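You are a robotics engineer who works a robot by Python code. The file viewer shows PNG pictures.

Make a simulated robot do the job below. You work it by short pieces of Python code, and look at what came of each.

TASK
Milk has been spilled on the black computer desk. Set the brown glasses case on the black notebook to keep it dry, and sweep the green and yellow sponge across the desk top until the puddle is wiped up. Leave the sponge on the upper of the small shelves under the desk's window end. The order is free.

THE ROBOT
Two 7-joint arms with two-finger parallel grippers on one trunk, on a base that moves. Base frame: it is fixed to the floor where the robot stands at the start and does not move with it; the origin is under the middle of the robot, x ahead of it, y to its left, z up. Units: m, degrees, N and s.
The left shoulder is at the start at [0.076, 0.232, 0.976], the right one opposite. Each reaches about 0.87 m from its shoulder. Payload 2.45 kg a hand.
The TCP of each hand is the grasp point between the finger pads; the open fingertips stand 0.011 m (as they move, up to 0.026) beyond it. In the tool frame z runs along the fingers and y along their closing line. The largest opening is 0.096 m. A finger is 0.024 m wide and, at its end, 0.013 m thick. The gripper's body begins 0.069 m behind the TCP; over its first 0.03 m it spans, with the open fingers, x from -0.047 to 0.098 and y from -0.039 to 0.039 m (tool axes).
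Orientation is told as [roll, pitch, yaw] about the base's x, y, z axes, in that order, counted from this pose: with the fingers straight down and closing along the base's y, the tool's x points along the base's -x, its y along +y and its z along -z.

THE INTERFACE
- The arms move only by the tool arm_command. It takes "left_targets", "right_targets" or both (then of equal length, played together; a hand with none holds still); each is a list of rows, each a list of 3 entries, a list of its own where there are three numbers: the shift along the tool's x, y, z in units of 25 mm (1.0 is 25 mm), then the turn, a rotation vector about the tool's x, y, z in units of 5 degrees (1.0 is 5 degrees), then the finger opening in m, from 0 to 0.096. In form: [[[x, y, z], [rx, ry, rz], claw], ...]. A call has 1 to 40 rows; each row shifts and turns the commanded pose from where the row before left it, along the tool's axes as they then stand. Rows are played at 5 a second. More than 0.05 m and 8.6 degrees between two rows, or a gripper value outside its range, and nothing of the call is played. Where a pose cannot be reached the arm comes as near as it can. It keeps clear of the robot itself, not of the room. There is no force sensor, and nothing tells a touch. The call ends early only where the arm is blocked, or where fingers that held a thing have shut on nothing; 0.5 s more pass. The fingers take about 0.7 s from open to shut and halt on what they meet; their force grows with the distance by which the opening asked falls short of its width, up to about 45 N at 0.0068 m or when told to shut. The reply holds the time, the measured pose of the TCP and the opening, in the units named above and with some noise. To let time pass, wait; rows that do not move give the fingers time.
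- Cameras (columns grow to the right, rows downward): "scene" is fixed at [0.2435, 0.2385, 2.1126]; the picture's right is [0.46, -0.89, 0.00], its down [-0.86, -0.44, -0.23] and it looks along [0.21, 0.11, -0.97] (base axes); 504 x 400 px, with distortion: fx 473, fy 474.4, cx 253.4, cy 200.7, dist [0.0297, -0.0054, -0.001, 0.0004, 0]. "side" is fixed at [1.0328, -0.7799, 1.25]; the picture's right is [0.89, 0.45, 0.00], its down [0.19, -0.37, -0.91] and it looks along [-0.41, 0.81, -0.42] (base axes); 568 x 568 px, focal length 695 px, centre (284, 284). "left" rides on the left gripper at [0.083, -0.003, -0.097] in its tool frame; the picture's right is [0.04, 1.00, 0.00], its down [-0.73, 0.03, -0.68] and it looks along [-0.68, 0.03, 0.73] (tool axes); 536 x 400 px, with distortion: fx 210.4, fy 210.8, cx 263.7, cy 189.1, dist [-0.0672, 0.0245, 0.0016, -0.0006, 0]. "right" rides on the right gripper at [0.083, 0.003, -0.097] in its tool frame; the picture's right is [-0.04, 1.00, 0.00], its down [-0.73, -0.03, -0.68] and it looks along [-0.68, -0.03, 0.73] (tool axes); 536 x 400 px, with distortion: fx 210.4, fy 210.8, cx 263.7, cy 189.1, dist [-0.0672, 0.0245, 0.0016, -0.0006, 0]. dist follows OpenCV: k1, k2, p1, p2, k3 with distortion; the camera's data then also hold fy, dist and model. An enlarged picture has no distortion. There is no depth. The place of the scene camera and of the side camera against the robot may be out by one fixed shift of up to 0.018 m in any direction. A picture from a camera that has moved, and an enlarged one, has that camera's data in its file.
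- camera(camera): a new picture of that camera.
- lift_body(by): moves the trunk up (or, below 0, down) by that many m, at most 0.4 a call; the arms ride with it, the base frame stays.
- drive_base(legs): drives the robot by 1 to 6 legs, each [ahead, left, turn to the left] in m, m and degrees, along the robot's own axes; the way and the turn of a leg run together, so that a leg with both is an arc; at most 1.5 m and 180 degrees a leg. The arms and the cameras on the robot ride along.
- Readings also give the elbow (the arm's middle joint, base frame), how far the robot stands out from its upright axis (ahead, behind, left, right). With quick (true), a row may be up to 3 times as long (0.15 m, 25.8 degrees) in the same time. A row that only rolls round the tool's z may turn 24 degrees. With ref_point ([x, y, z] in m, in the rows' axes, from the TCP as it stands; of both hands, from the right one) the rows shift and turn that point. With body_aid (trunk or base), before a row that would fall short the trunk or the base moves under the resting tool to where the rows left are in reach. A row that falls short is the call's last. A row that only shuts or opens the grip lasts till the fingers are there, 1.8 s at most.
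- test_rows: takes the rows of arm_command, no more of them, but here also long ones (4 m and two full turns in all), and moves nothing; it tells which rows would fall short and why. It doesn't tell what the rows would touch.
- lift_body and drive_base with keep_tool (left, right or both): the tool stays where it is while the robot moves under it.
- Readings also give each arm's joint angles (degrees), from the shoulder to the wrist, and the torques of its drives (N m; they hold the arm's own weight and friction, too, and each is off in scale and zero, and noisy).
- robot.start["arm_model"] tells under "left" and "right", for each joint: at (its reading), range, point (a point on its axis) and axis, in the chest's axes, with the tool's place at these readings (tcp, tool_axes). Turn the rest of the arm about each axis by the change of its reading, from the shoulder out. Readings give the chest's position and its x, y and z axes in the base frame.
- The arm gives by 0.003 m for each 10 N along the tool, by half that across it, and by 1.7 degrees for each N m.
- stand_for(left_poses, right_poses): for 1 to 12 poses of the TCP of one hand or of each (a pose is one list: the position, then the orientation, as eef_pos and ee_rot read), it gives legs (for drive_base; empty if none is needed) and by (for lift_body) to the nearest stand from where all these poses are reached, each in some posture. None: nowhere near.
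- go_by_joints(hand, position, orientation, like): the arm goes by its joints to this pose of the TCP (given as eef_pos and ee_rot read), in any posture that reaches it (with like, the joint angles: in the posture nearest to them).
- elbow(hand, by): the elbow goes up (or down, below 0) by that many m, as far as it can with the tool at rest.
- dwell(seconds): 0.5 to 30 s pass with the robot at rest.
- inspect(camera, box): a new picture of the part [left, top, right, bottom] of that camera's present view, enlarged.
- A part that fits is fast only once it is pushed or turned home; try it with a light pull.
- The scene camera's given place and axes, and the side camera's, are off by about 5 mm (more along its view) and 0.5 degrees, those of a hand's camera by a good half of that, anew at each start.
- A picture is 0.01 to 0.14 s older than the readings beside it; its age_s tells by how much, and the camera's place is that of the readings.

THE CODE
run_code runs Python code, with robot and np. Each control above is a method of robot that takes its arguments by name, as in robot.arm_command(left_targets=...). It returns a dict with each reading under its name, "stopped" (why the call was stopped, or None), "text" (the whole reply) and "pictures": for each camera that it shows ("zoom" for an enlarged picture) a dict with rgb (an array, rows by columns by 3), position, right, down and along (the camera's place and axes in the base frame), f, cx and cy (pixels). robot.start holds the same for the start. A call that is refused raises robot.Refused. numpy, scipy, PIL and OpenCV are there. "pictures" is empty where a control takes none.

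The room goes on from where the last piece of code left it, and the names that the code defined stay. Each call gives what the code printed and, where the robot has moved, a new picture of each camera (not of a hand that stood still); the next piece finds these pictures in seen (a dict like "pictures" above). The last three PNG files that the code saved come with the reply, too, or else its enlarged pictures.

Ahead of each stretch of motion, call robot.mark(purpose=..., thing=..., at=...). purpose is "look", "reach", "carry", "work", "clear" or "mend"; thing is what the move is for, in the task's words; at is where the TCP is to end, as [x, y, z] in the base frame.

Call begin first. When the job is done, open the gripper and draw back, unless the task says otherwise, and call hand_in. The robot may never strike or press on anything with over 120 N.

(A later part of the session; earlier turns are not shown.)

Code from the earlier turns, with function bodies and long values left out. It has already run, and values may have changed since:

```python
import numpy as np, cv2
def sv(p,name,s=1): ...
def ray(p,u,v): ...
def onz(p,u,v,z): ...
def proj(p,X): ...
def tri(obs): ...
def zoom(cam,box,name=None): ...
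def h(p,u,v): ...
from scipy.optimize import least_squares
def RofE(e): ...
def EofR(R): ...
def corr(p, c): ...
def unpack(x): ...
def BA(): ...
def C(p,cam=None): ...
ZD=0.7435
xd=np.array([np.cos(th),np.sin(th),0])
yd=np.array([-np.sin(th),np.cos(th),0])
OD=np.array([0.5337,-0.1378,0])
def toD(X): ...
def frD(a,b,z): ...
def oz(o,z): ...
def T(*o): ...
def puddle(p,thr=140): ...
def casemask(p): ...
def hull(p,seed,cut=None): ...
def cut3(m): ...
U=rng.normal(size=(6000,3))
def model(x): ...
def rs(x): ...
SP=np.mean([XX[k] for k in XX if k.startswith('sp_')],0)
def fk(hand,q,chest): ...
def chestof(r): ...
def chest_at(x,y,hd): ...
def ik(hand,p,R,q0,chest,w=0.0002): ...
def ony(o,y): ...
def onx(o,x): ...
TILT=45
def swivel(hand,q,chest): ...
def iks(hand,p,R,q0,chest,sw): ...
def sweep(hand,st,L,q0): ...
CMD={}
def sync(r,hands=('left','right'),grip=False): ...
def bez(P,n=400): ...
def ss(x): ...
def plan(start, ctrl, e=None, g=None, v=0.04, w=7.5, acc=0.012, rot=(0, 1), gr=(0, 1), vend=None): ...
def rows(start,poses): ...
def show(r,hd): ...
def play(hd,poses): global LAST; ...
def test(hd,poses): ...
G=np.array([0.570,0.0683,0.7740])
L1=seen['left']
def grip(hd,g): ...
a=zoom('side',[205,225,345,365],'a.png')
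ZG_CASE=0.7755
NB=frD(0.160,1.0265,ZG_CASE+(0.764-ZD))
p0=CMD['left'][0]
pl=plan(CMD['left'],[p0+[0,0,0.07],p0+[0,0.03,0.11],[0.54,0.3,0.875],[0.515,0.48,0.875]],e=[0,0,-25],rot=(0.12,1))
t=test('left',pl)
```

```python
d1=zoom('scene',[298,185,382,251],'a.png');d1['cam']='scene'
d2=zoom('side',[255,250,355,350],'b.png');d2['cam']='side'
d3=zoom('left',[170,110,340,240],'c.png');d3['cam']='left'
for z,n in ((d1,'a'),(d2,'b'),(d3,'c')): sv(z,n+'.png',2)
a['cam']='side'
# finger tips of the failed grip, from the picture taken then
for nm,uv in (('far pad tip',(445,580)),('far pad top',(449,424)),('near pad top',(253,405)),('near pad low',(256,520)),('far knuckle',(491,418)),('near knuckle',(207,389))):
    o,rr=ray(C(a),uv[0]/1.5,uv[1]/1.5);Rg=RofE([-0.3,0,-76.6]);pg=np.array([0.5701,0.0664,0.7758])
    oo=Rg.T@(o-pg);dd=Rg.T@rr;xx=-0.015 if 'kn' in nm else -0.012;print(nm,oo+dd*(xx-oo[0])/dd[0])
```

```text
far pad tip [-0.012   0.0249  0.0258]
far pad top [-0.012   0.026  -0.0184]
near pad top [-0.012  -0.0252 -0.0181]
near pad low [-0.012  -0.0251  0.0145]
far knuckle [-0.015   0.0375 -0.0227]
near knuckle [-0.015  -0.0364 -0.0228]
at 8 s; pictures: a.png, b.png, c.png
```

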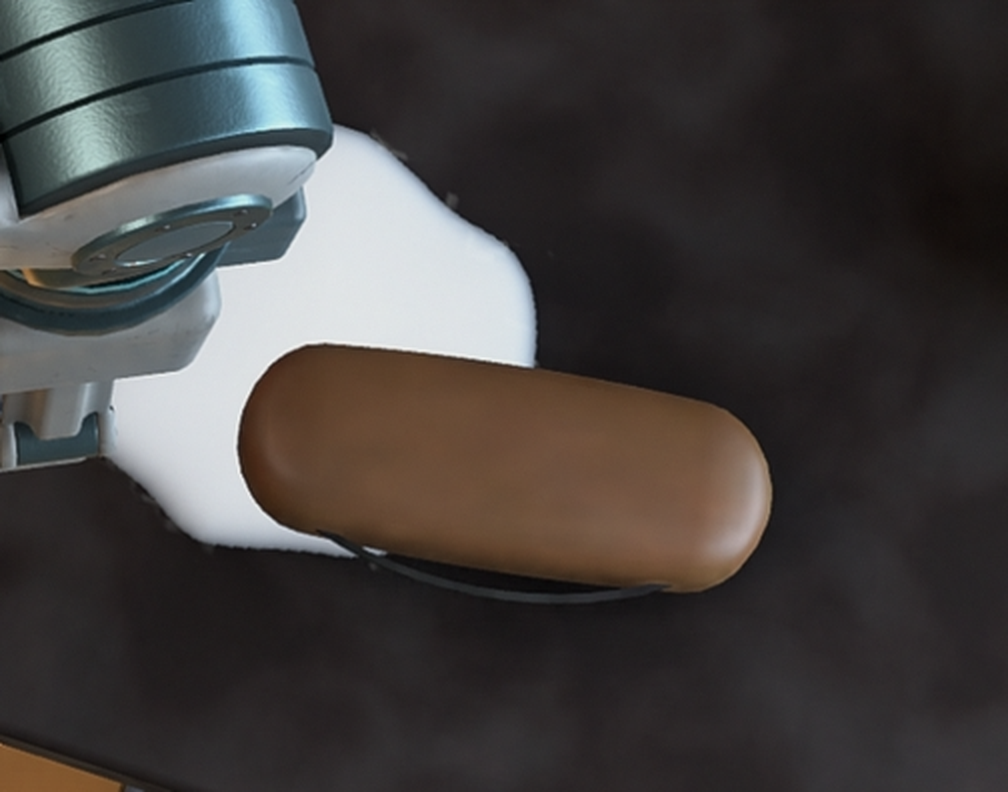

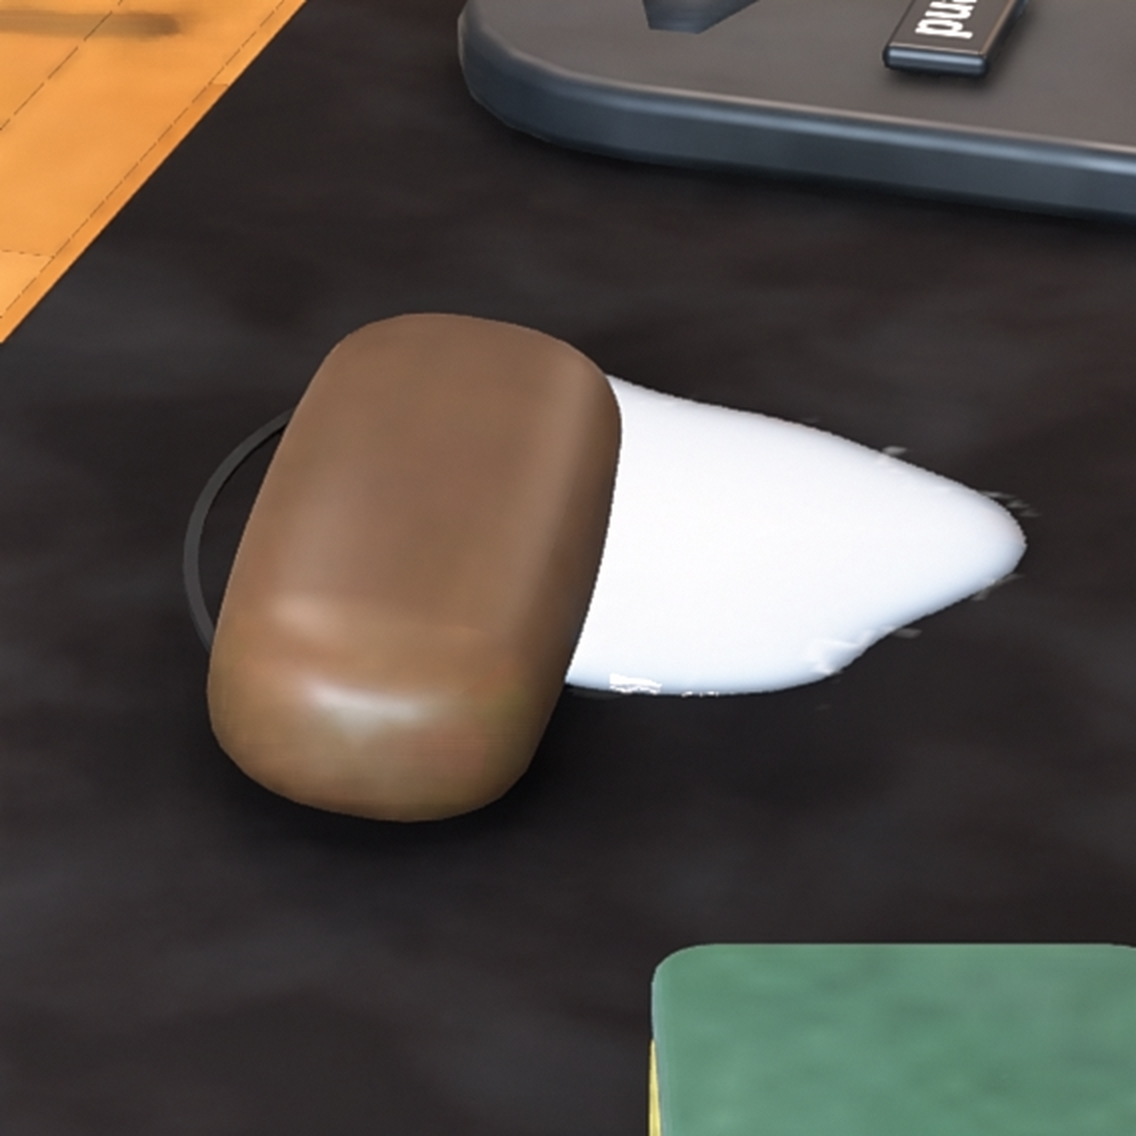

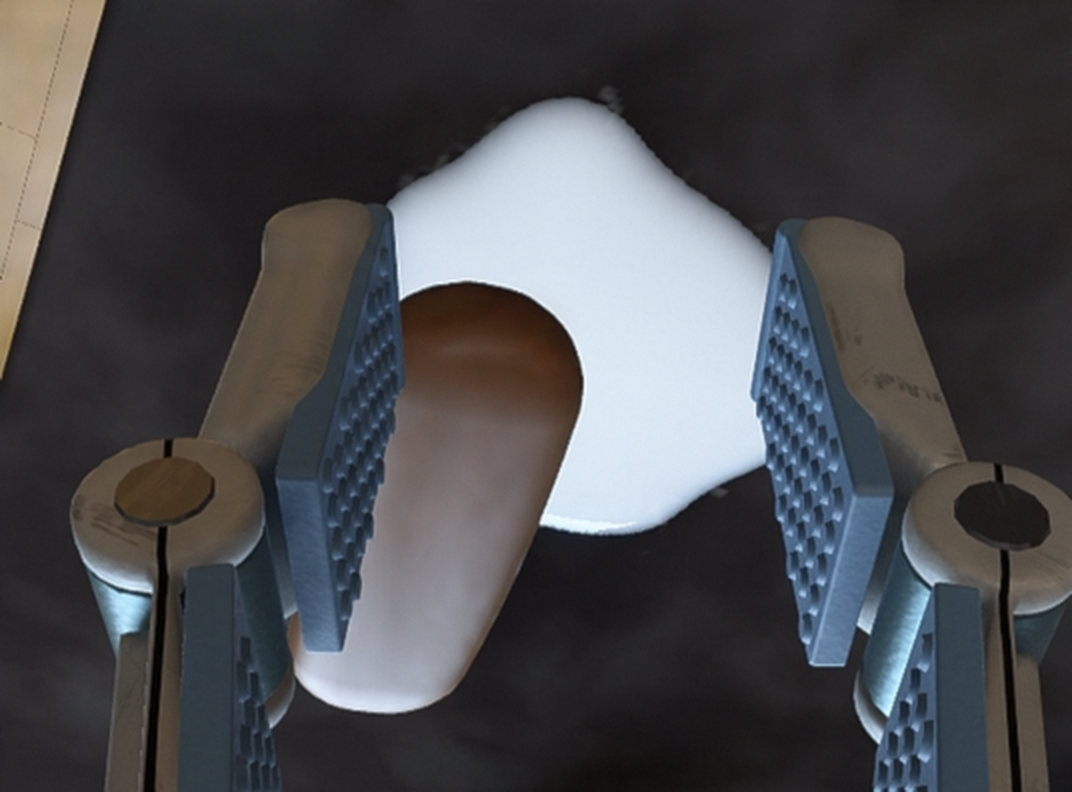

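```python
H=[(C(d1),hull(d1,(250,230))),(C(d2),hull(d2,(210,260)))]
s=least_squares(rs,[0.59,0.11,0.76,0.0247,0.0633,0.0177,0.3,3.4],x_scale=[.01]*6+[.1,1])
print(s.x,np.degrees(s.x[6]),np.abs(s.fun).max())
CASE2=s.x.copy()
# width along the case from the close hand picture before the first grip
for (u1,u2,v) in ((224,316,95),(223,313,120),(225,309,150),(229,302,180),(233,295,205)):
    A_=oz((L1,u1,v),0.761);B_=oz((L1,u2,v),0.761);print(A_,B_,np.linalg.norm(A_-B_))
print('puddle edge by far side',oz(h(d1,537,365),ZD),oz(h(d1,530,290),ZD))
```

```text
[0.5917 0.1208 0.7596 0.0248 0.063  0.0171 0.31   3.4585] 17.760964591494165 3.8822947467088795
[0.5386 0.1058 0.761 ] [0.5842 0.1189 0.761 ] 0.047424750502761966
[0.5402 0.092  0.761 ] [0.5884 0.1059 0.761 ] 0.05013360531571969
[0.5444 0.0729 0.761 ] [0.5943 0.0872 0.761 ] 0.05188352949829952
[0.5509 0.0495 0.761 ] [0.5997 0.0634 0.761 ] 0.05070188219167933
[0.5582 0.0251 0.761 ] [0.6045 0.0383 0.761 ] 0.048148049430938124
puddle edge by far side [0.6231 0.1234 0.7435] [0.6396 0.1327 0.7435]
at 8 s; pictures: none, as the robot has not moved
```

```python
G=np.array([0.5917,0.1208,0.7728])
robot.mark(purpose='mend',thing='brown glasses case',at=G.tolist())
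pl=plan(CMD['left'],[[0.58,0.15,0.87],G+[0,0,0.075],G],e=[0,0,-72.2],g=0.08,rot=(0,0.8),gr=(0,1),vend=0.006)
r=play('left',pl)
a=zoom('side',[230,215,370,355]);sv(a,'a.png',1.5);a['cam']='side'
sv(r['pictures']['left'],'b.png',2)
```

```text
stopped None | t 10.4 | pos [0.5925, 0.1205, 0.7732] rot [-0.2, 0.3, -72.1] grip 0.0796
   q [120.2, 26.5, -110.4, 86.3, 104.0, -77.5, -16.1] tau [21.94, 0.83, 8.63, -1.24, -0.17, 0.15, -0.06] elbow [0.3892, 0.3597, 1.0464] chest [0.0629, 0.0002, 0.9799] base [0.0048, -0.0016, 0.2]
   err [ 0.0008 -0.0003  0.0004]
Traceback (most recent call last):
  File "code20", line 7, in <module>
    sv(r['pictures']['left'],'b.png',2)
       ~~~~~~~~~~~~~^^^^^^^^
KeyError: 'left'
at 10 s; pictures: scene, left, side, a.png
```

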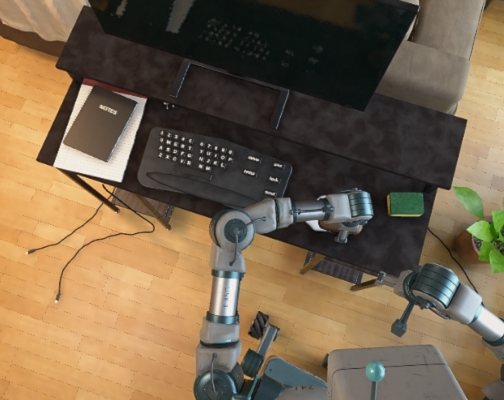

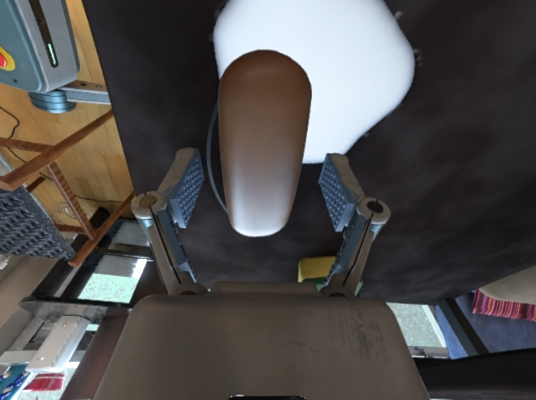

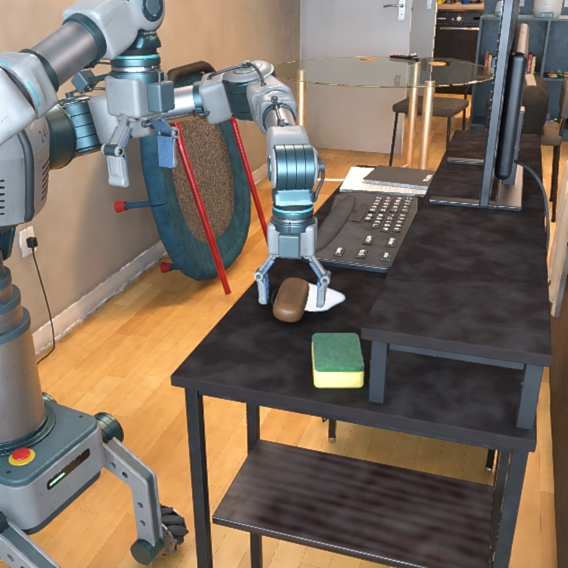

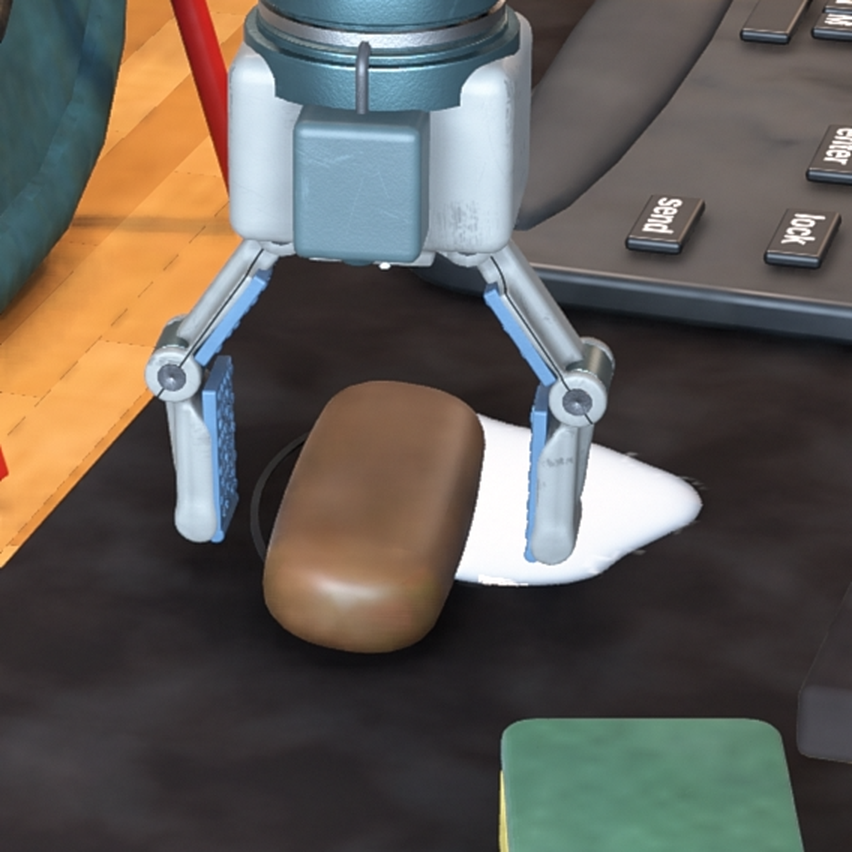

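```python
r=grip('left',0.0)
a=zoom('side',[245,245,340,340]);sv(a,'a.png',1.5);a['cam']='side'
b=zoom('left',[130,35,400,245]);sv(b,'b.png',1.5);b['cam']='left'
```

```text
stopped None | t 11.5 | pos [0.5922, 0.1204, 0.7738] rot [0.1, 0.1, -72.3] grip 0.0477
   q [120.2, 26.7, -110.2, 86.5, 103.6, -77.4, -16.3] tau [20.36, -0.03, 8.03, -1.2, -0.09, 0.19, -0.08] elbow [0.3864, 0.3608, 1.0468] chest [0.0625, 0.0001, 0.9799] base [0.0048, -0.0016, 0.2]
   err [ 0.0005 -0.0004  0.001 ]
at 12 s; pictures: scene, left, side, a.png, b.png
```

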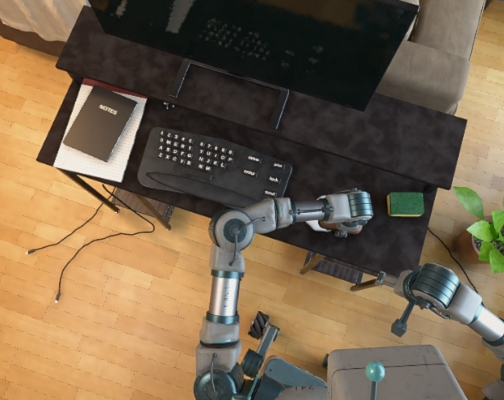

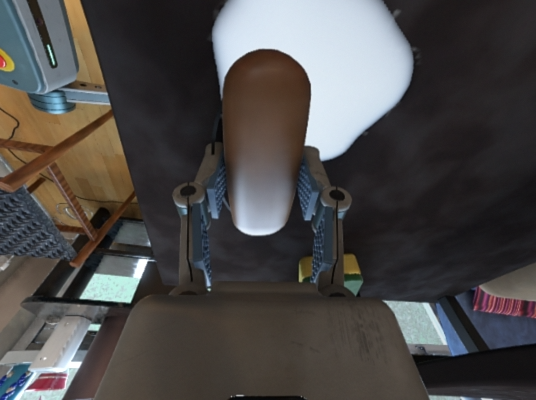

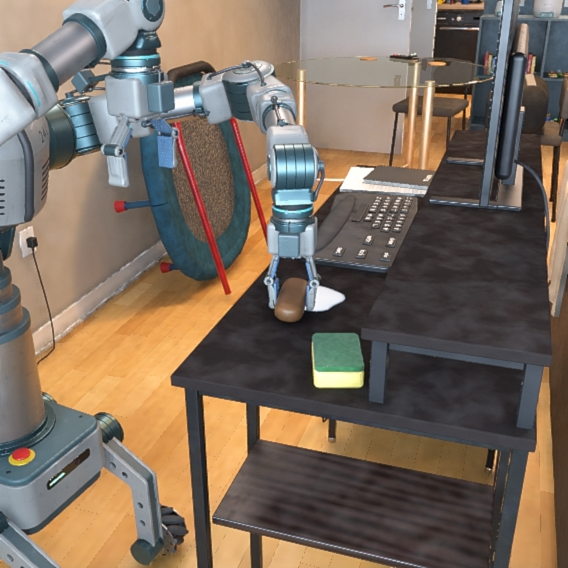

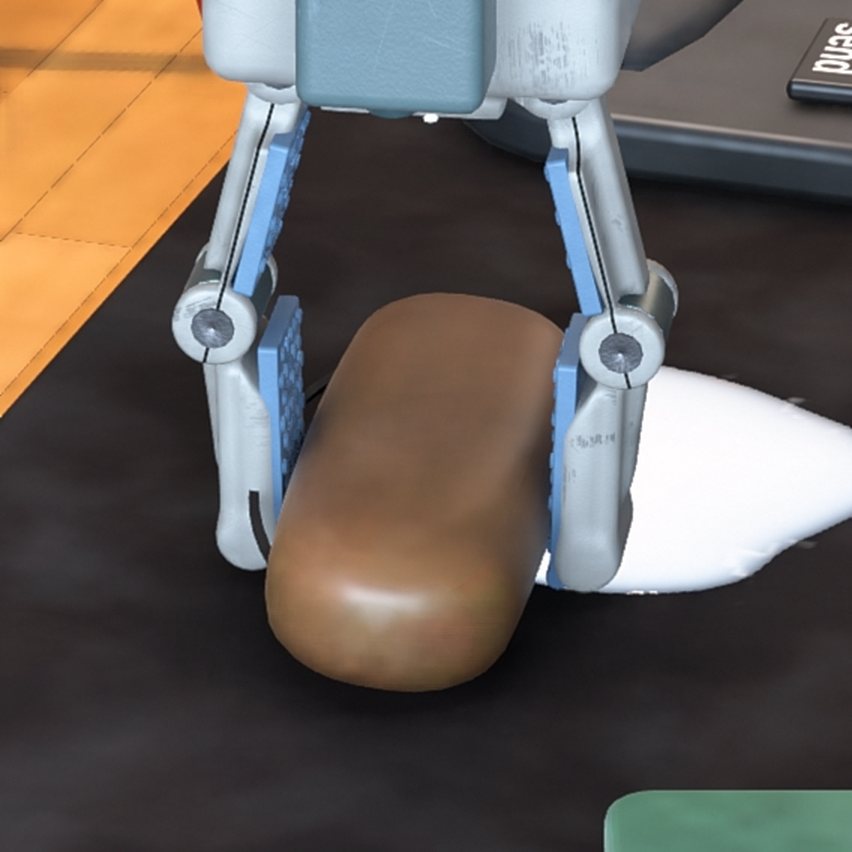

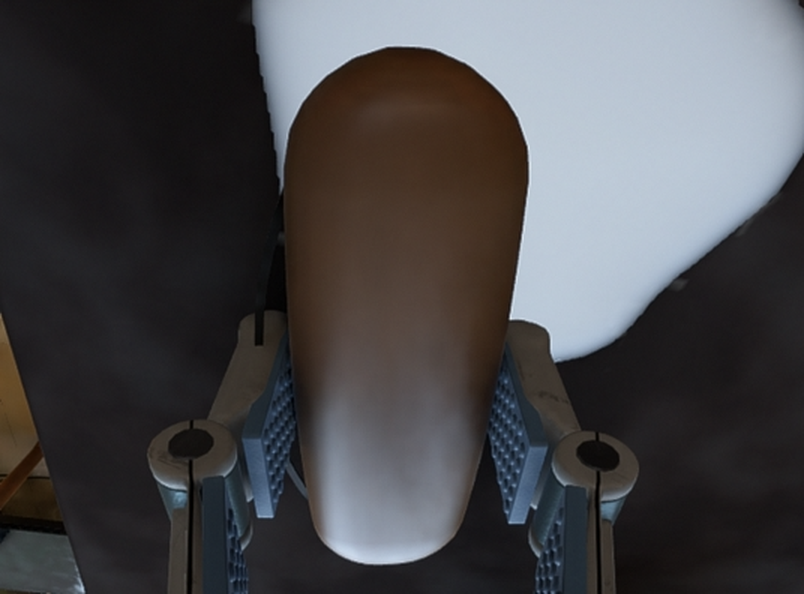

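```python
Lb=seen['left']
ZG_CASE=0.7735
NB=frD(0.160,1.0265,ZG_CASE+(0.764-ZD))
robot.mark(purpose='carry',thing='brown glasses case',at=NB.tolist())
p0=CMD['left'][0]
pl=plan(CMD['left'],[p0+[0,0,0.045]],v=0.012,acc=0.005)
r=play('left',pl)
a=zoom('side',[245,220,340,315]);sv(a,'a.png',1.5);a['cam']='side'
b2=zoom('left',[130,35,400,245]);sv(b2,'b.png',1.5);b2['cam']='left'
```

```text
stopped None | t 13.1 | pos [0.5918, 0.1208, 0.8166] rot [0.1, 0.0, -72.3] grip 0.0477
   q [123.2, 27.1, -107.4, 86.0, 105.9, -82.0, -16.9] tau [21.89, -0.18, 8.6, -2.09, -0.11, 0.13, -0.06] elbow [0.3828, 0.3607, 1.0644] chest [0.0629, 0.0001, 0.9799] base [0.0048, -0.0016, 0.2]
   err [ 0.0001  0.     -0.0012]
at 13 s; pictures: scene, left, side, a.png, b.png
```

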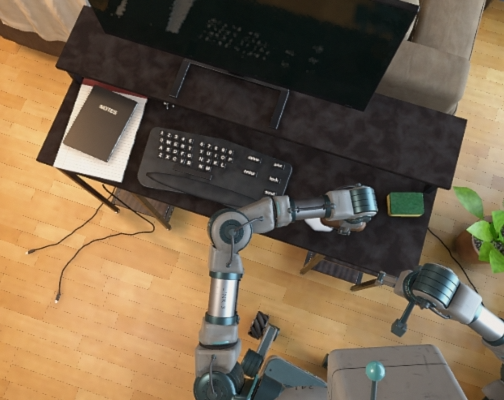

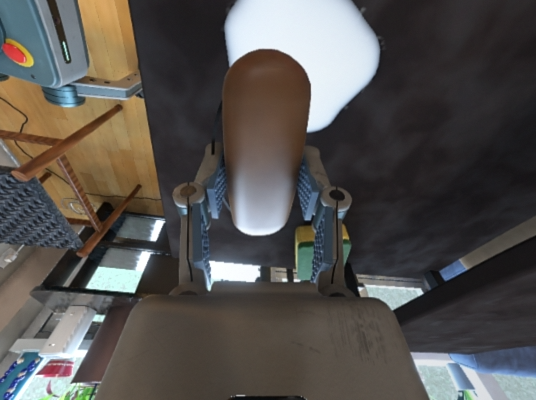

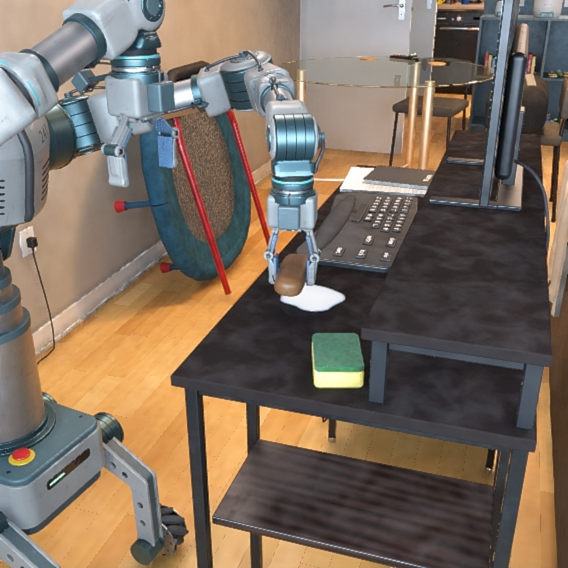

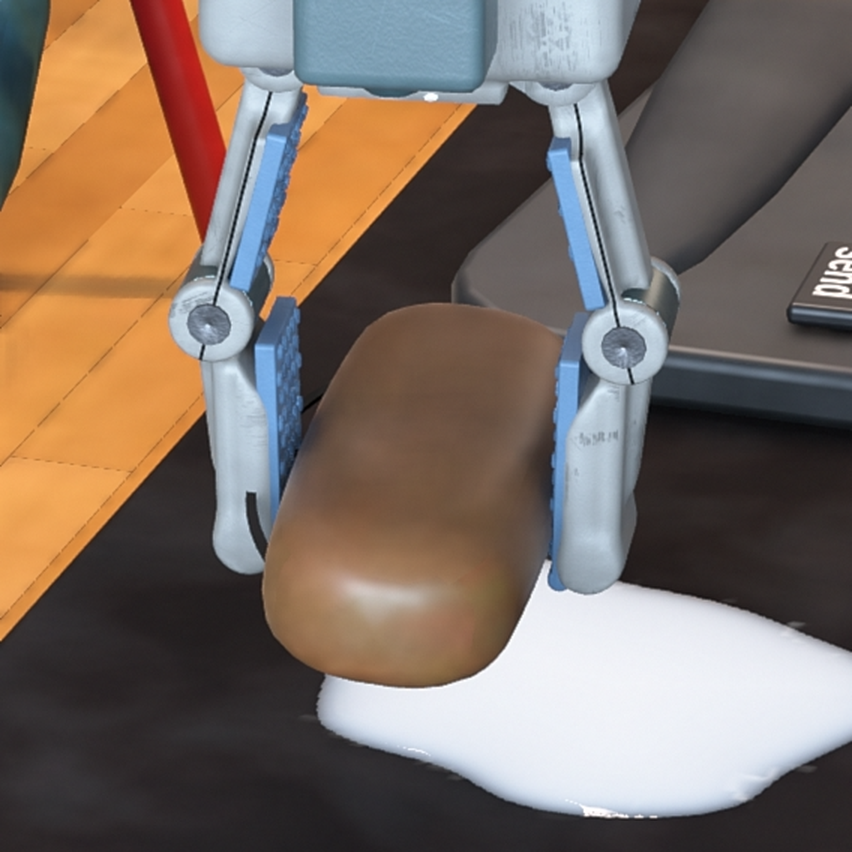

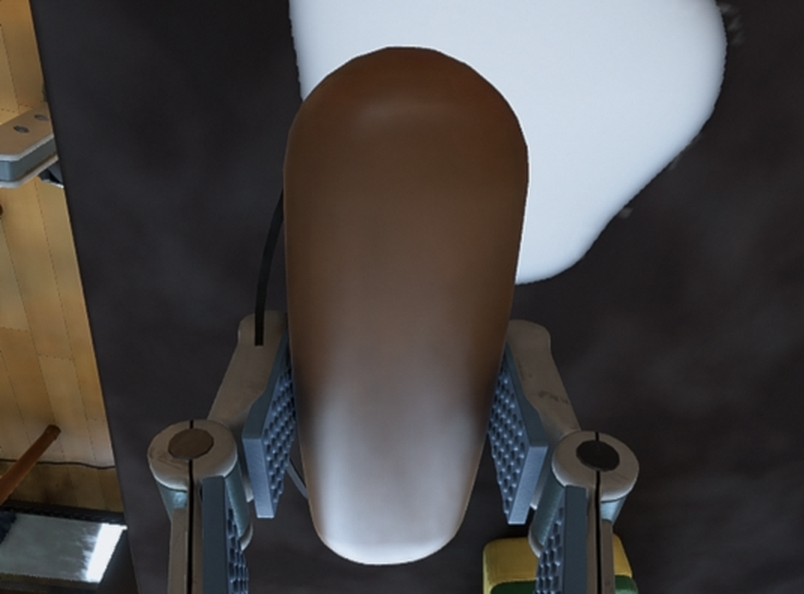

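```python
p0=CMD['left'][0]
pl=plan(CMD['left'],[p0+[-0.01,0.05,0.03],[0.55,0.3,0.85],[0.52,0.48,0.85]],e=[0,0,-25],v=0.03,acc=0.008)
r=play('left',pl)
if not r['stopped'] and r['left_grip_width']>0.044:
    r=robot.drive_base(legs=[[0.026,0.24,0]]);LAST=r;sync(r);show(r,'left');show(r,'right')
```

```text
stopped None | t 17.3 | pos [0.5202, 0.4799, 0.8496] rot [0.0, -0.1, -25.2] grip 0.0477
   q [136.5, 70.1, -115.9, 90.0, 99.8, -93.0, -7.3] tau [15.02, -7.13, 9.07, -1.02, -0.17, 0.07, -0.04] elbow [0.2052, 0.5452, 1.0404] chest [0.0618, 0.0017, 0.9805] base [0.0048, -0.0016, 0.2]
   err [ 0.0002 -0.0001 -0.0004]
stopped None | t 19.7 | pos [0.5436, 0.7221, 0.8504] rot [0.0, -0.1, -24.8] grip 0.0477
   q [136.5, 70.1, -116.0, 90.0, 99.9, -93.0, -7.3] tau [14.88, -7.02, 8.84, -0.61, -0.23, 0.13, 0.02] elbow [0.2271, 0.7836, 1.0414] chest [0.0861, 0.2425, 0.9796] base [0.0253, 0.241, 0.1]
stopped None | t 19.7 | pos [0.4746, 0.1935, 1.002] rot [-0.2, 0.0, 0.1] grip 0.0958
   q [122.1, 22.0, -69.6, 99.5, -69.2, 112.6, -95.5] tau [17.59, 1.13, 7.85, -1.88, 0.04, 0.06, -0.04] elbow [0.4143, -0.0944, 1.0817] chest [0.0861, 0.2425, 0.9796] base [0.0253, 0.241, 0.1]
at 20 s; pictures: scene, right, left, side
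```

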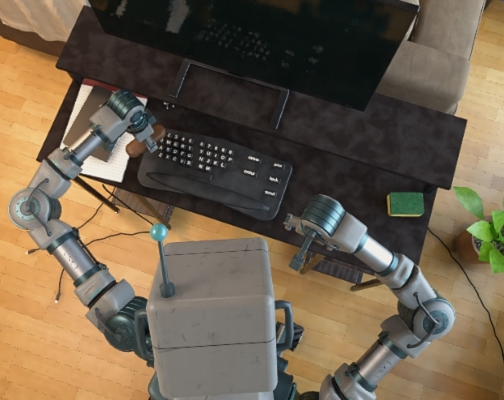

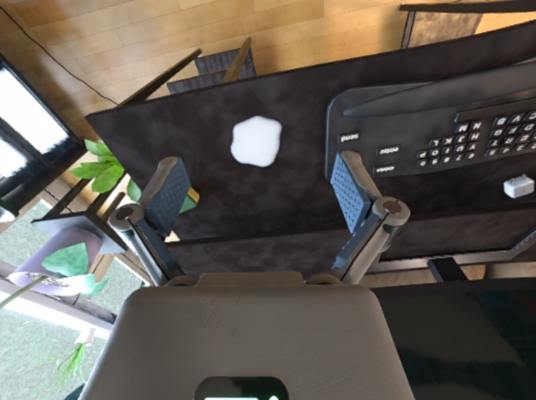

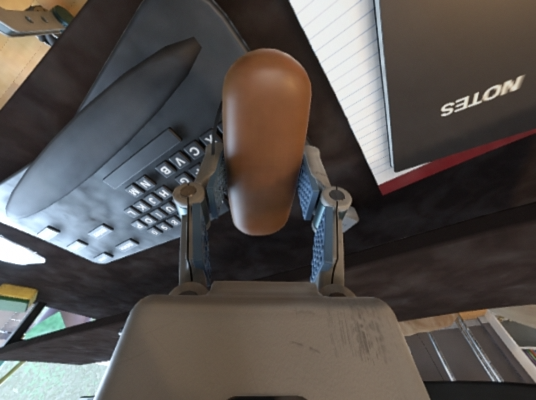

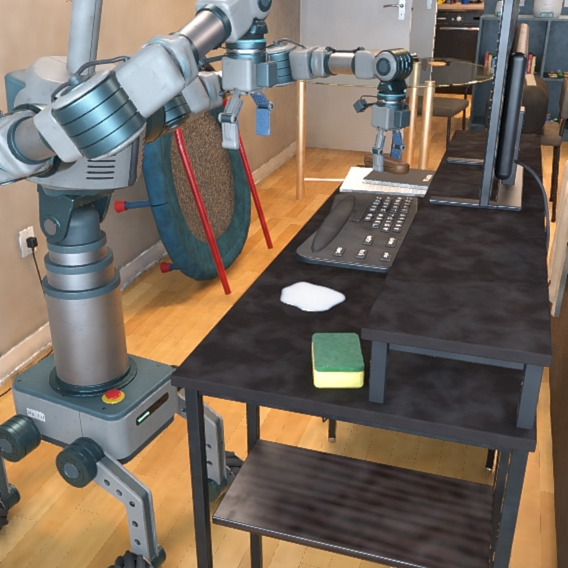

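```python
L2=seen['left'];L2['cam']='left'
c=oz((L2,395,172),0.764);print(c,'expected 0.6552 0.8346')
pl=plan(CMD['left'],[[0.54,0.84,0.855],NB+[0,0,0.06],NB+[0,0,0.035],NB],e=[0,0,4],v=0.03,acc=0.008,vend=0.003,rot=(0,0.8))
print(NB,[p[0].round(4).tolist() for p in pl[-5:]])
t=test('left',pl)
if np.linalg.norm(c[:2]-[0.6552,0.8346])<0.008 and 'every row is in reach' in t['text']:
    r=play('left',pl)
    a=zoom('side',[340,120,435,215]);sv(a,'a.png',1.5);a['cam']='side'
```

```text
[0.6539 0.8376 0.764 ] expected 0.6552 0.8346
[0.5388 0.9011 0.794 ] [[0.5388, 0.8996, 0.8174], [0.5388, 0.9009, 0.8072], [0.5388, 0.9011, 0.7999], [0.5388, 0.9011, 0.7955], [0.5388, 0.9011, 0.794]]
14 rows: every row is in reach
stopped None | t 23.5 | pos [0.5393, 0.9023, 0.795] rot [-0.2, -0.1, 3.8] grip 0.0477
   q [126.2, 70.1, -116.9, 56.5, 100.0, -87.3, -11.9] tau [13.9, -5.27, 6.84, -1.09, -0.17, 0.1, -0.06] elbow [0.238, 0.7875, 1.016] chest [0.0855, 0.2419, 0.9803] base [0.0264, 0.2416, 0.2]
   err [0.0005 0.0012 0.001 ]
at 24 s; pictures: scene, left, side, a.png
```

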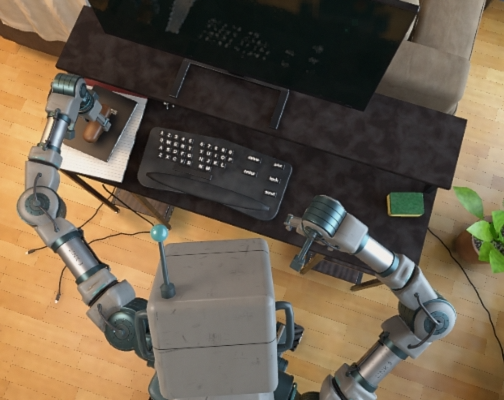

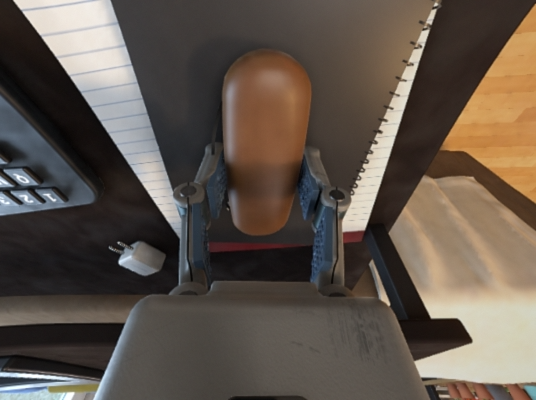

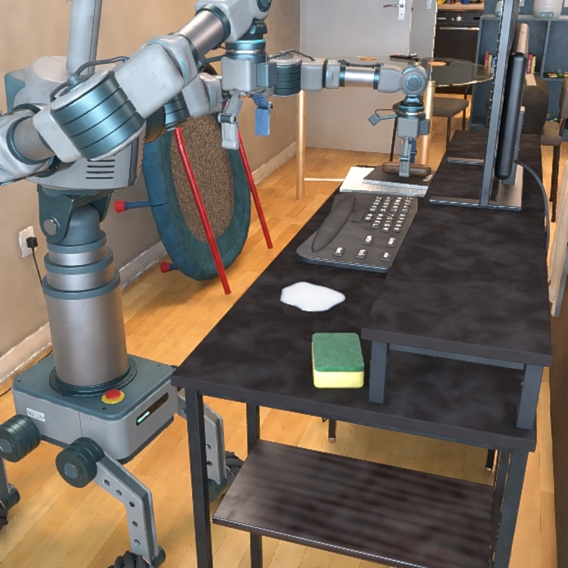

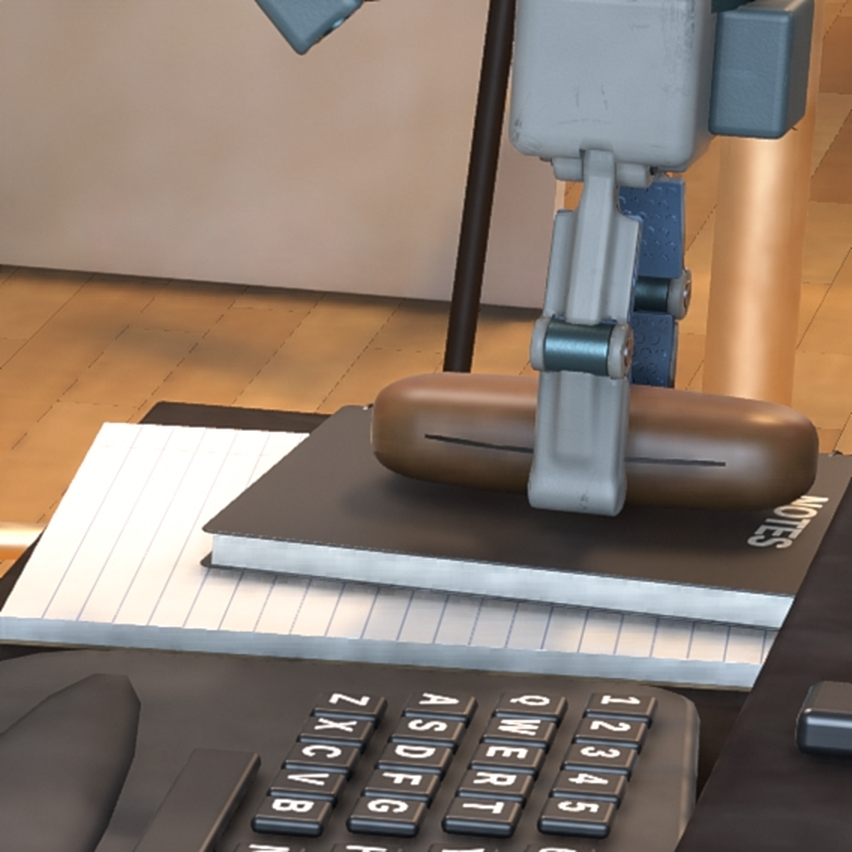

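```python
E=np.array([0.40,0.73,0.94])
robot.mark(purpose='clear',thing='brown glasses case',at=E.tolist())
st=[CMD['left'][0],CMD['left'][1],0.085]
pl=[st]+plan(st,[NB+[0,0,0.08],NB+[-0.01,-0.01,0.14],E],v=0.04,acc=0.01)
r=play('left',pl)
a=zoom('scene',[25,65,175,190]);sv(a,'a.png',1.5);a['cam']='scene'
e1=zoom('right',[205,95,305,185]);sv(e1,'b.png',1.5);e1['cam']='right'
```

```text
stopped None | t 26.7 | pos [0.4122, 0.7424, 0.938] rot [-0.1, -0.1, 3.8] grip 0.0851
   q [152.6, 87.9, -108.9, 107.0, 100.4, -116.2, 24.9] tau [8.37, -11.21, 8.16, -0.77, -0.05, 0.04, -0.06] elbow [0.134, 0.8135, 1.003] chest [0.0857, 0.2409, 0.9837] base [0.0263, 0.2416, 0.2]
   err [ 0.0122  0.0124 -0.002 ]
at 27 s; pictures: scene, left, side, a.png, b.png
```

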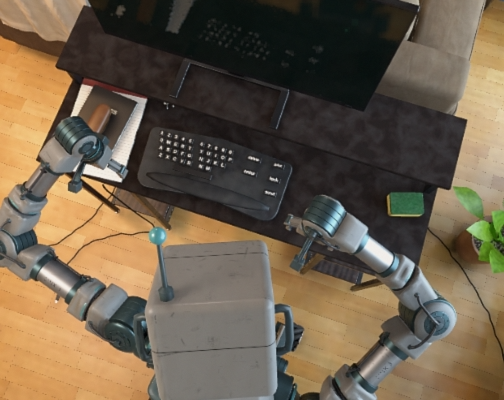

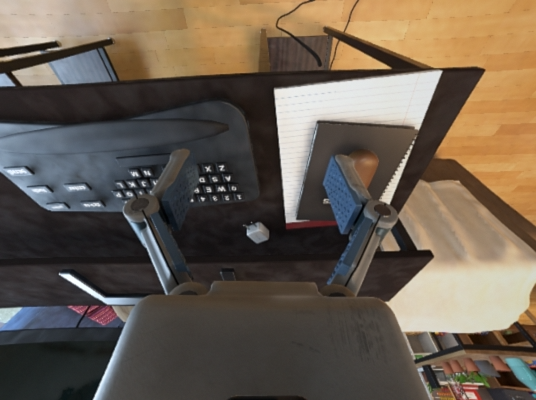

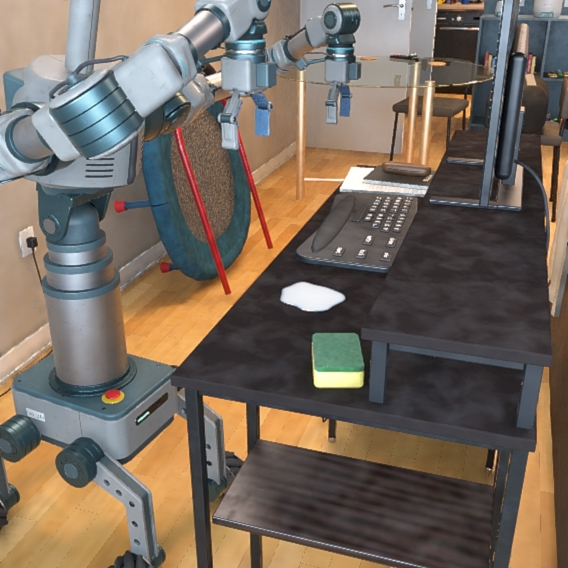

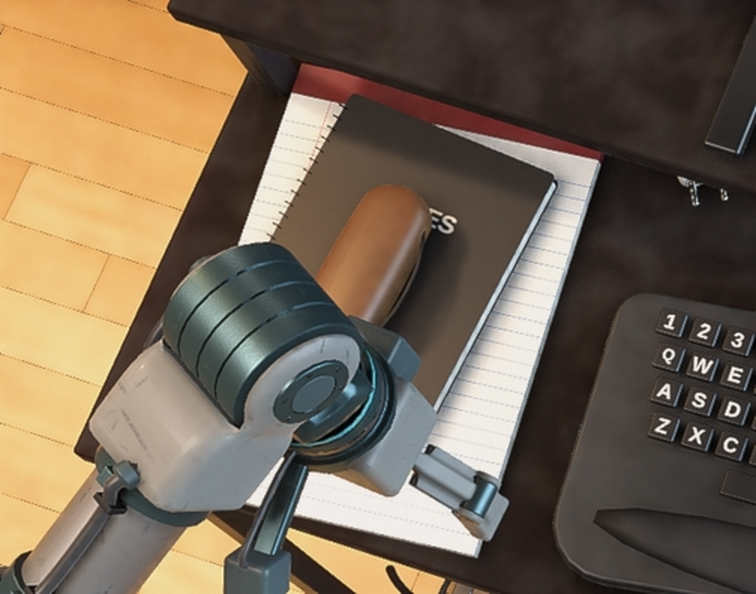

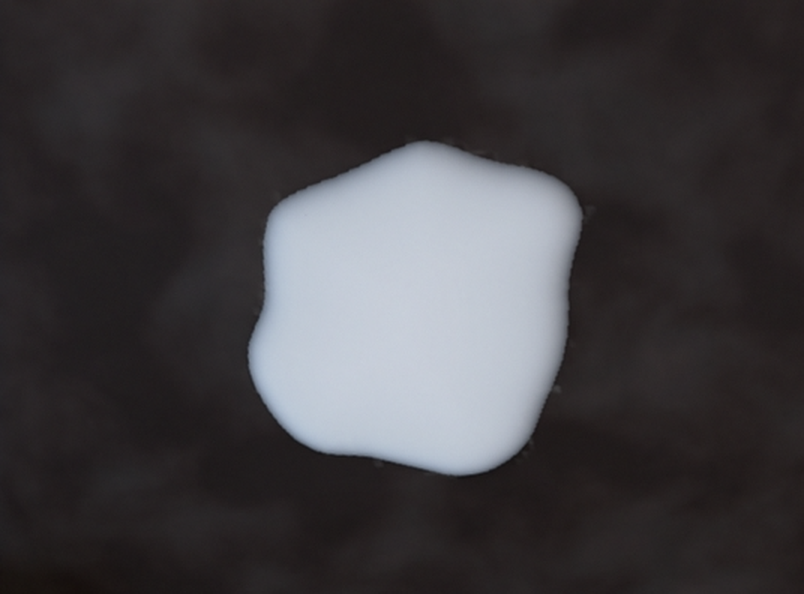

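```python
sync(LAST,('left','right'))
pud=puddle(e1,110);pd=np.array([toD(x) for x in pud]);print('puddle',pd.min(0),pd.max(0))
def boxp(x,y,z,n=5): return np.stack(np.meshgrid(np.linspace(*x,n),np.linspace(*y,n),np.linspace(*z,n)),-1).reshape(-1,3)
Us=U[:400]/np.linalg.norm(U[:400],axis=1,keepdims=True)
def handpts(w):
    off=w/2+0.0125-0.024;kz=-0.071+np.sqrt(0.0505**2-off**2);tip=kz+0.048
    D={'body':boxp((-.033,.033),(-.039,.039),(-.125,-.069),9),'box':boxp((-.052,-.03),(-.02,.02),(-.12,-.08)),
       'cam':np.array([[x,y,z] for x,z in ((.092,-.088),(.108,-.107),(.09,-.127),(.07,-.107)) for y in (-.023,0,.023)]),
       'wrist':np.r_[Us*0.06+[0,0,-0.207],Us*0.037+[0,0,-0.145]]}
    F=[]
    for s in (1,-1):
        F.append(boxp((-.012,.012),(s*w/2,s*(w/2+.014)),(kz,tip)))
        F.append(boxp((-.015,.015),(s*(w/2+.004),s*(w/2+.022)),(kz-.009,kz+.009),3))
        for t in np.linspace(0,1,6):
            y=(w/2+.0125)*(1-t)+.024*t;z=kz*(1-t)-.071*t;F.append(boxp((-.012,.012),(s*(y-.007),s*(y+.007)),(z,z),2))
    D['fing']=np.vstack(F);return D
OB={'riser':([.26,0,.843],[.50,1.172,.859]),'rleg':([.27,.019,.74],[.292,.041,.85]),'desk':([0,0,.7275],[.5,1.172,ZD]),'kb':([.035,.428,.74],[.24,.87,.78]),'mon':([.37,.29,.93],[.43,1.1,1.4]),
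    'legR':([.008,.018,0],[.032,.042,.73]),'legL':([.008,.248,0],[.032,.271,.73]),'rail':([.008,.02,.706],[.032,1.15,.73]),'shelf':([.031,.04,.45],[.47,.249,.4665])}
MD=np.stack([xd,yd,[0,0,1]],1)
def clear(poses,lim=0.04):
    best={}
    for i,(p,R,g) in enumerate(poses):
        for nm,P in handpts(max(g,0.061)).items():
            Q=(P@R.T+p-OD)@MD
            for on,(lo,hi) in OB.items():
                d=np.linalg.norm(np.maximum(np.maximum(np.array(lo)-Q,Q-np.array(hi)),0),axis=1).min()
                if d<best.get((nm,on),(lim,))[0]: best[(nm,on)]=(round(float(d),4),i)
    print(best)
SYAW=-63.6;dS=np.array([np.cos(np.radians(SYAW)),np.sin(np.radians(SYAW)),0])
GS=np.array([SP[0],SP[1],ZD+0.031])-0.009*dS;print(GS)
ap=-dS*0.85+np.array([0,0,0.53])
pl=plan(CMD['right'],[[0.56,0.17,0.93],GS+ap*0.17,GS+ap*0.09,GS],e=[0,-TILT,SYAW],g=0.086,rot=(0,0.75),gr=(0.3,1),vend=0.005)
clear(pl)
q=np.array(LAST['right_joint angles']);ch=chestof(LAST)
for p in pl:
    q,e_=ik('right',p[0],p[1],q,ch);print(p[0],EofR(p[1]).round(1),q.round(0),round(e_,3),'lateral',round(float(np.cross(dS,p[0]-GS)[2]),4))
t=test('right',pl)
```

```text
puddle [0.061  0.2463 0.7445] [0.1706 0.3496 0.7445]
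[ 0.727  -0.0162  0.7745]
{('fing', 'riser'): (0.0099, 13), ('body', 'riser'): (0.0214, 18), ('fing', 'desk'): (0.0109, 18), ('cam', 'desk'): (0.0282, 18), ('box', 'riser'): (0.0388, 18)}
[0.4818 0.1903 0.9964] [-0.5 -0.6 -0.8] [121.  22. -71.  99. -71. 112. -96.] 0.0 lateral -0.1278
[0.4965 0.1858 0.9843] [-1.5 -2.3 -3.3] [120.  22. -73.  98. -75. 111. -96.] 0.0 lateral -0.1166
[0.5172 0.1786 0.9678] [-3.1 -5.6 -7.8] [120.  23. -75.  98. -79. 110. -94.] 0.0 lateral -0.1013
[0.5383 0.1699 0.9514] [ -4.7  -9.7 -13.2] [119.  23. -78.  97. -85. 110. -91.] 0.0 lateral -0.0862
[0.5569 0.1612 0.937 ] [ -5.9 -14.  -18.6] [119.  23. -81.  97. -89. 109. -87.] 0.0 lateral -0.0734
[0.5742 0.1522 0.9237] [ -6.8 -18.4 -24. ] [119.  22. -84.  96. -94. 109. -83.] 0.0 lateral -0.062
[0.5908 0.1425 0.9108] [ -7.2 -22.8 -29.6] [118.  22. -87.  95. -98. 109. -79.] 0.0 lateral -0.0514
[0.6069 0.132  0.898 ] [ -7.1 -27.2 -35.3] [ 118.   21.  -90.   93. -102.  109.  -75.] 0.0 lateral -0.0416
[0.623  0.1203 0.8849] [ -6.5 -31.6 -41.2] [ 117.   20.  -92.   91. -107.  109.  -71.] 0.0 lateral -0.0324
[0.6396 0.1067 0.871 ] [ -5.3 -36.  -47.5] [ 116.   19.  -95.   88. -110.  109.  -67.] 0.0 lateral -0.0236
[0.6572 0.09   0.8553] [ -3.4 -40.2 -54.3] [ 115.   18.  -98.   85. -114.  109.  -63.] 0.0 lateral -0.0153
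[0.676  0.0689 0.8371] [ -1.  -43.8 -61.1] [ 113.   18. -101.   81. -118.  108.  -60.] 0.0 lateral -0.0079
[0.6915 0.0477 0.8204] [ -0.  -45.  -63.6] [ 112.   18. -102.   77. -120.  105.  -61.] 0.0 lateral -0.0033
[0.7033 0.0288 0.8063] [ -0.  -45.  -63.6] [ 111.   20. -103.   75. -122.  102.  -62.] 0.0 lateral -0.0012
[0.7122 0.0128 0.7948] [ -0.  -45.  -63.6] [ 110.   20. -104.   74. -123.  100.  -64.] 0.0 lateral -0.0003
[0.7188 0.0002 0.7859] [ -0.  -45.  -63.6] [ 109.   21. -105.   72. -123.   98.  -65.] 0.0 lateral -0.0001
[ 0.7233 -0.0089  0.7796] [ -0.  -45.  -63.6] [ 108.   22. -105.   71. -124.   97.  -65.] 0.0 lateral -0.0
[ 0.7261 -0.0144  0.7758] [ -0.  -45.  -63.6] [ 108.   22. -105.   71. -124.   96.  -66.] 0.0 lateral -0.0
[ 0.727  -0.0162  0.7745] [ -0.  -45.  -63.6] [ 108.   22. -105.   70. -124.   95.  -66.] 0.0 lateral 0.0
19 rows: every row is in reach
at 27 s; pictures: scene, side
```

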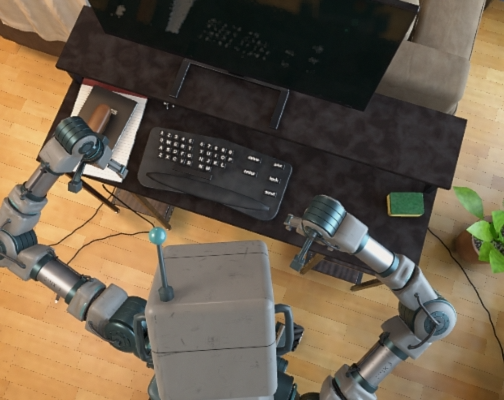

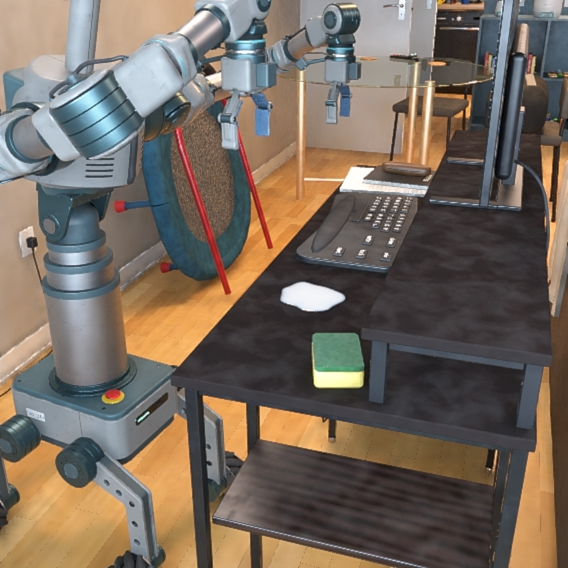

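```python
OB['rrail']=([.27,.02,.825],[.29,1.15,.85])
ap=-dS*0.95+np.array([0,0,0.25])
pl=plan(CMD['right'],[[0.56,0.175,0.90],GS+ap*0.18,GS+ap*0.10,GS],e=[0,-TILT,SYAW],g=0.086,rot=(0,0.72),gr=(0.3,1),vend=0.005)
clear(pl)
for p in pl[-9:]: print(p[0],EofR(p[1]).round(1),'lateral',round(float(np.cross(dS,p[0]-GS)[2]),4),'along',round(float(dS@(p[0]-GS)),4))
def mind(poses,obs):
    m=1
    for p,R,g in poses:
        Q=(np.vstack(list(handpts(max(g,0.061)).values()))@R.T+p-OD)@MD
        for on in obs:
            lo,hi=OB[on];m=min(m,np.linalg.norm(np.maximum(np.maximum(np.array(lo)-Q,Q-np.array(hi)),0),axis=1).min())
    return m
t=test('right',pl)
if mind(pl,['riser','rleg','rrail'])>0.014 and 'every row is in reach' in t['text']:
    robot.mark(purpose='reach',thing='green and yellow sponge',at=GS.tolist())
    r=play('right',pl)
    a=zoom('side',[245,250,405,410]);sv(a,'a.png',1.5);a['cam']='side'
    b=zoom('right',[130,35,400,245]);sv(b,'b.png',1.5);b['cam']='right'
```

```text
{('fing', 'riser'): (0.0185, 13), ('fing', 'desk'): (0.0109, 18), ('fing', 'rrail'): (0.0114, 16), ('body', 'riser'): (0.0214, 18), ('cam', 'desk'): (0.0282, 18), ('body', 'rrail'): (0.0314, 18), ('box', 'riser'): (0.0388, 18)}
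[0.6483 0.1069 0.8284] [ -2.8 -41.3 -56.4] lateral -0.0158 along -0.1452
[0.6694 0.0827 0.812 ] [ -0.2 -44.8 -63.1] lateral -0.0076 along -0.1142
[0.6864 0.0585 0.7998] [ -0.  -45.  -63.6] lateral -0.0031 along -0.0849
[0.6997 0.0365 0.7911] [ -0.  -45.  -63.6] lateral -0.001 along -0.0593
[0.7098 0.0178 0.7848] [ -0.  -45.  -63.6] lateral -0.0003 along -0.0381
[0.7174 0.003  0.7802] [ -0.  -45.  -63.6] lateral -0.0 along -0.0214
[ 0.7227 -0.0077  0.777 ] [ -0.  -45.  -63.6] lateral -0.0 along -0.0095
[ 0.7259 -0.0141  0.7751] [ -0.  -45.  -63.6] lateral -0.0 along -0.0024
[ 0.727  -0.0162  0.7745] [ -0.  -45.  -63.6] lateral 0.0 along -0.0
19 rows: every row is in reach
at 27 s; pictures: scene, side
```

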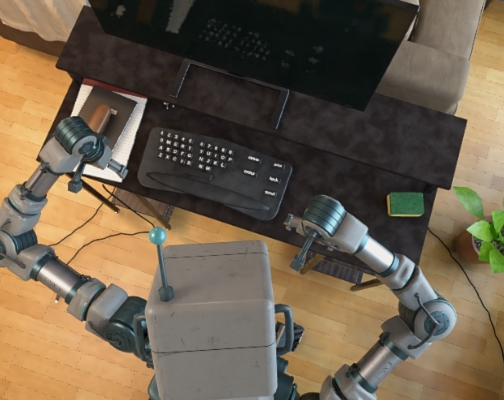

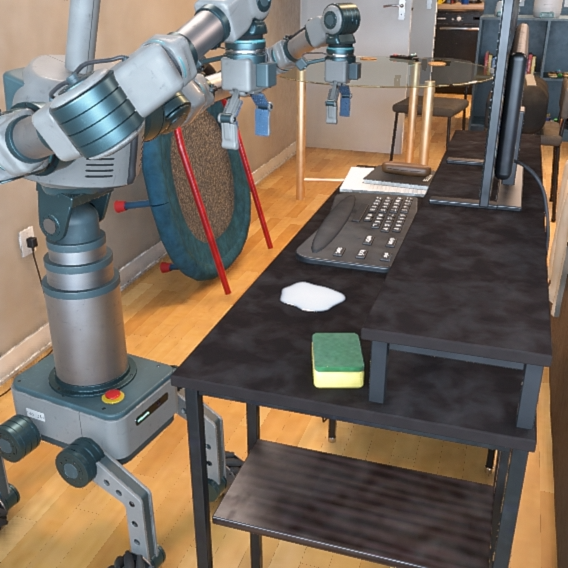

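```python
robot.mark(purpose='reach',thing='green and yellow sponge',at=GS.tolist())
r=play('right',pl)
a=zoom('side',[245,250,405,410]);sv(a,'a.png',1.5);a['cam']='side'
b=zoom('right',[130,35,400,245]);sv(b,'b.png',1.5);b['cam']='right'
```

```text
stopped None | t 31.7 | pos [0.7254, -0.0142, 0.7764] rot [-0.1, -45.1, -63.5] grip 0.086
   q [115.4, 20.6, -117.4, 72.9, -114.7, 89.9, -61.5] tau [23.72, 0.24, 7.08, -1.81, -0.79, 0.48, 0.06] elbow [0.4317, -0.0887, 1.0234] chest [0.0859, 0.2406, 0.9837] base [0.0264, 0.2416, 0.2]
   err [-0.0016  0.002   0.0019]
at 32 s; pictures: scene, right, side, a.png, b.png
```

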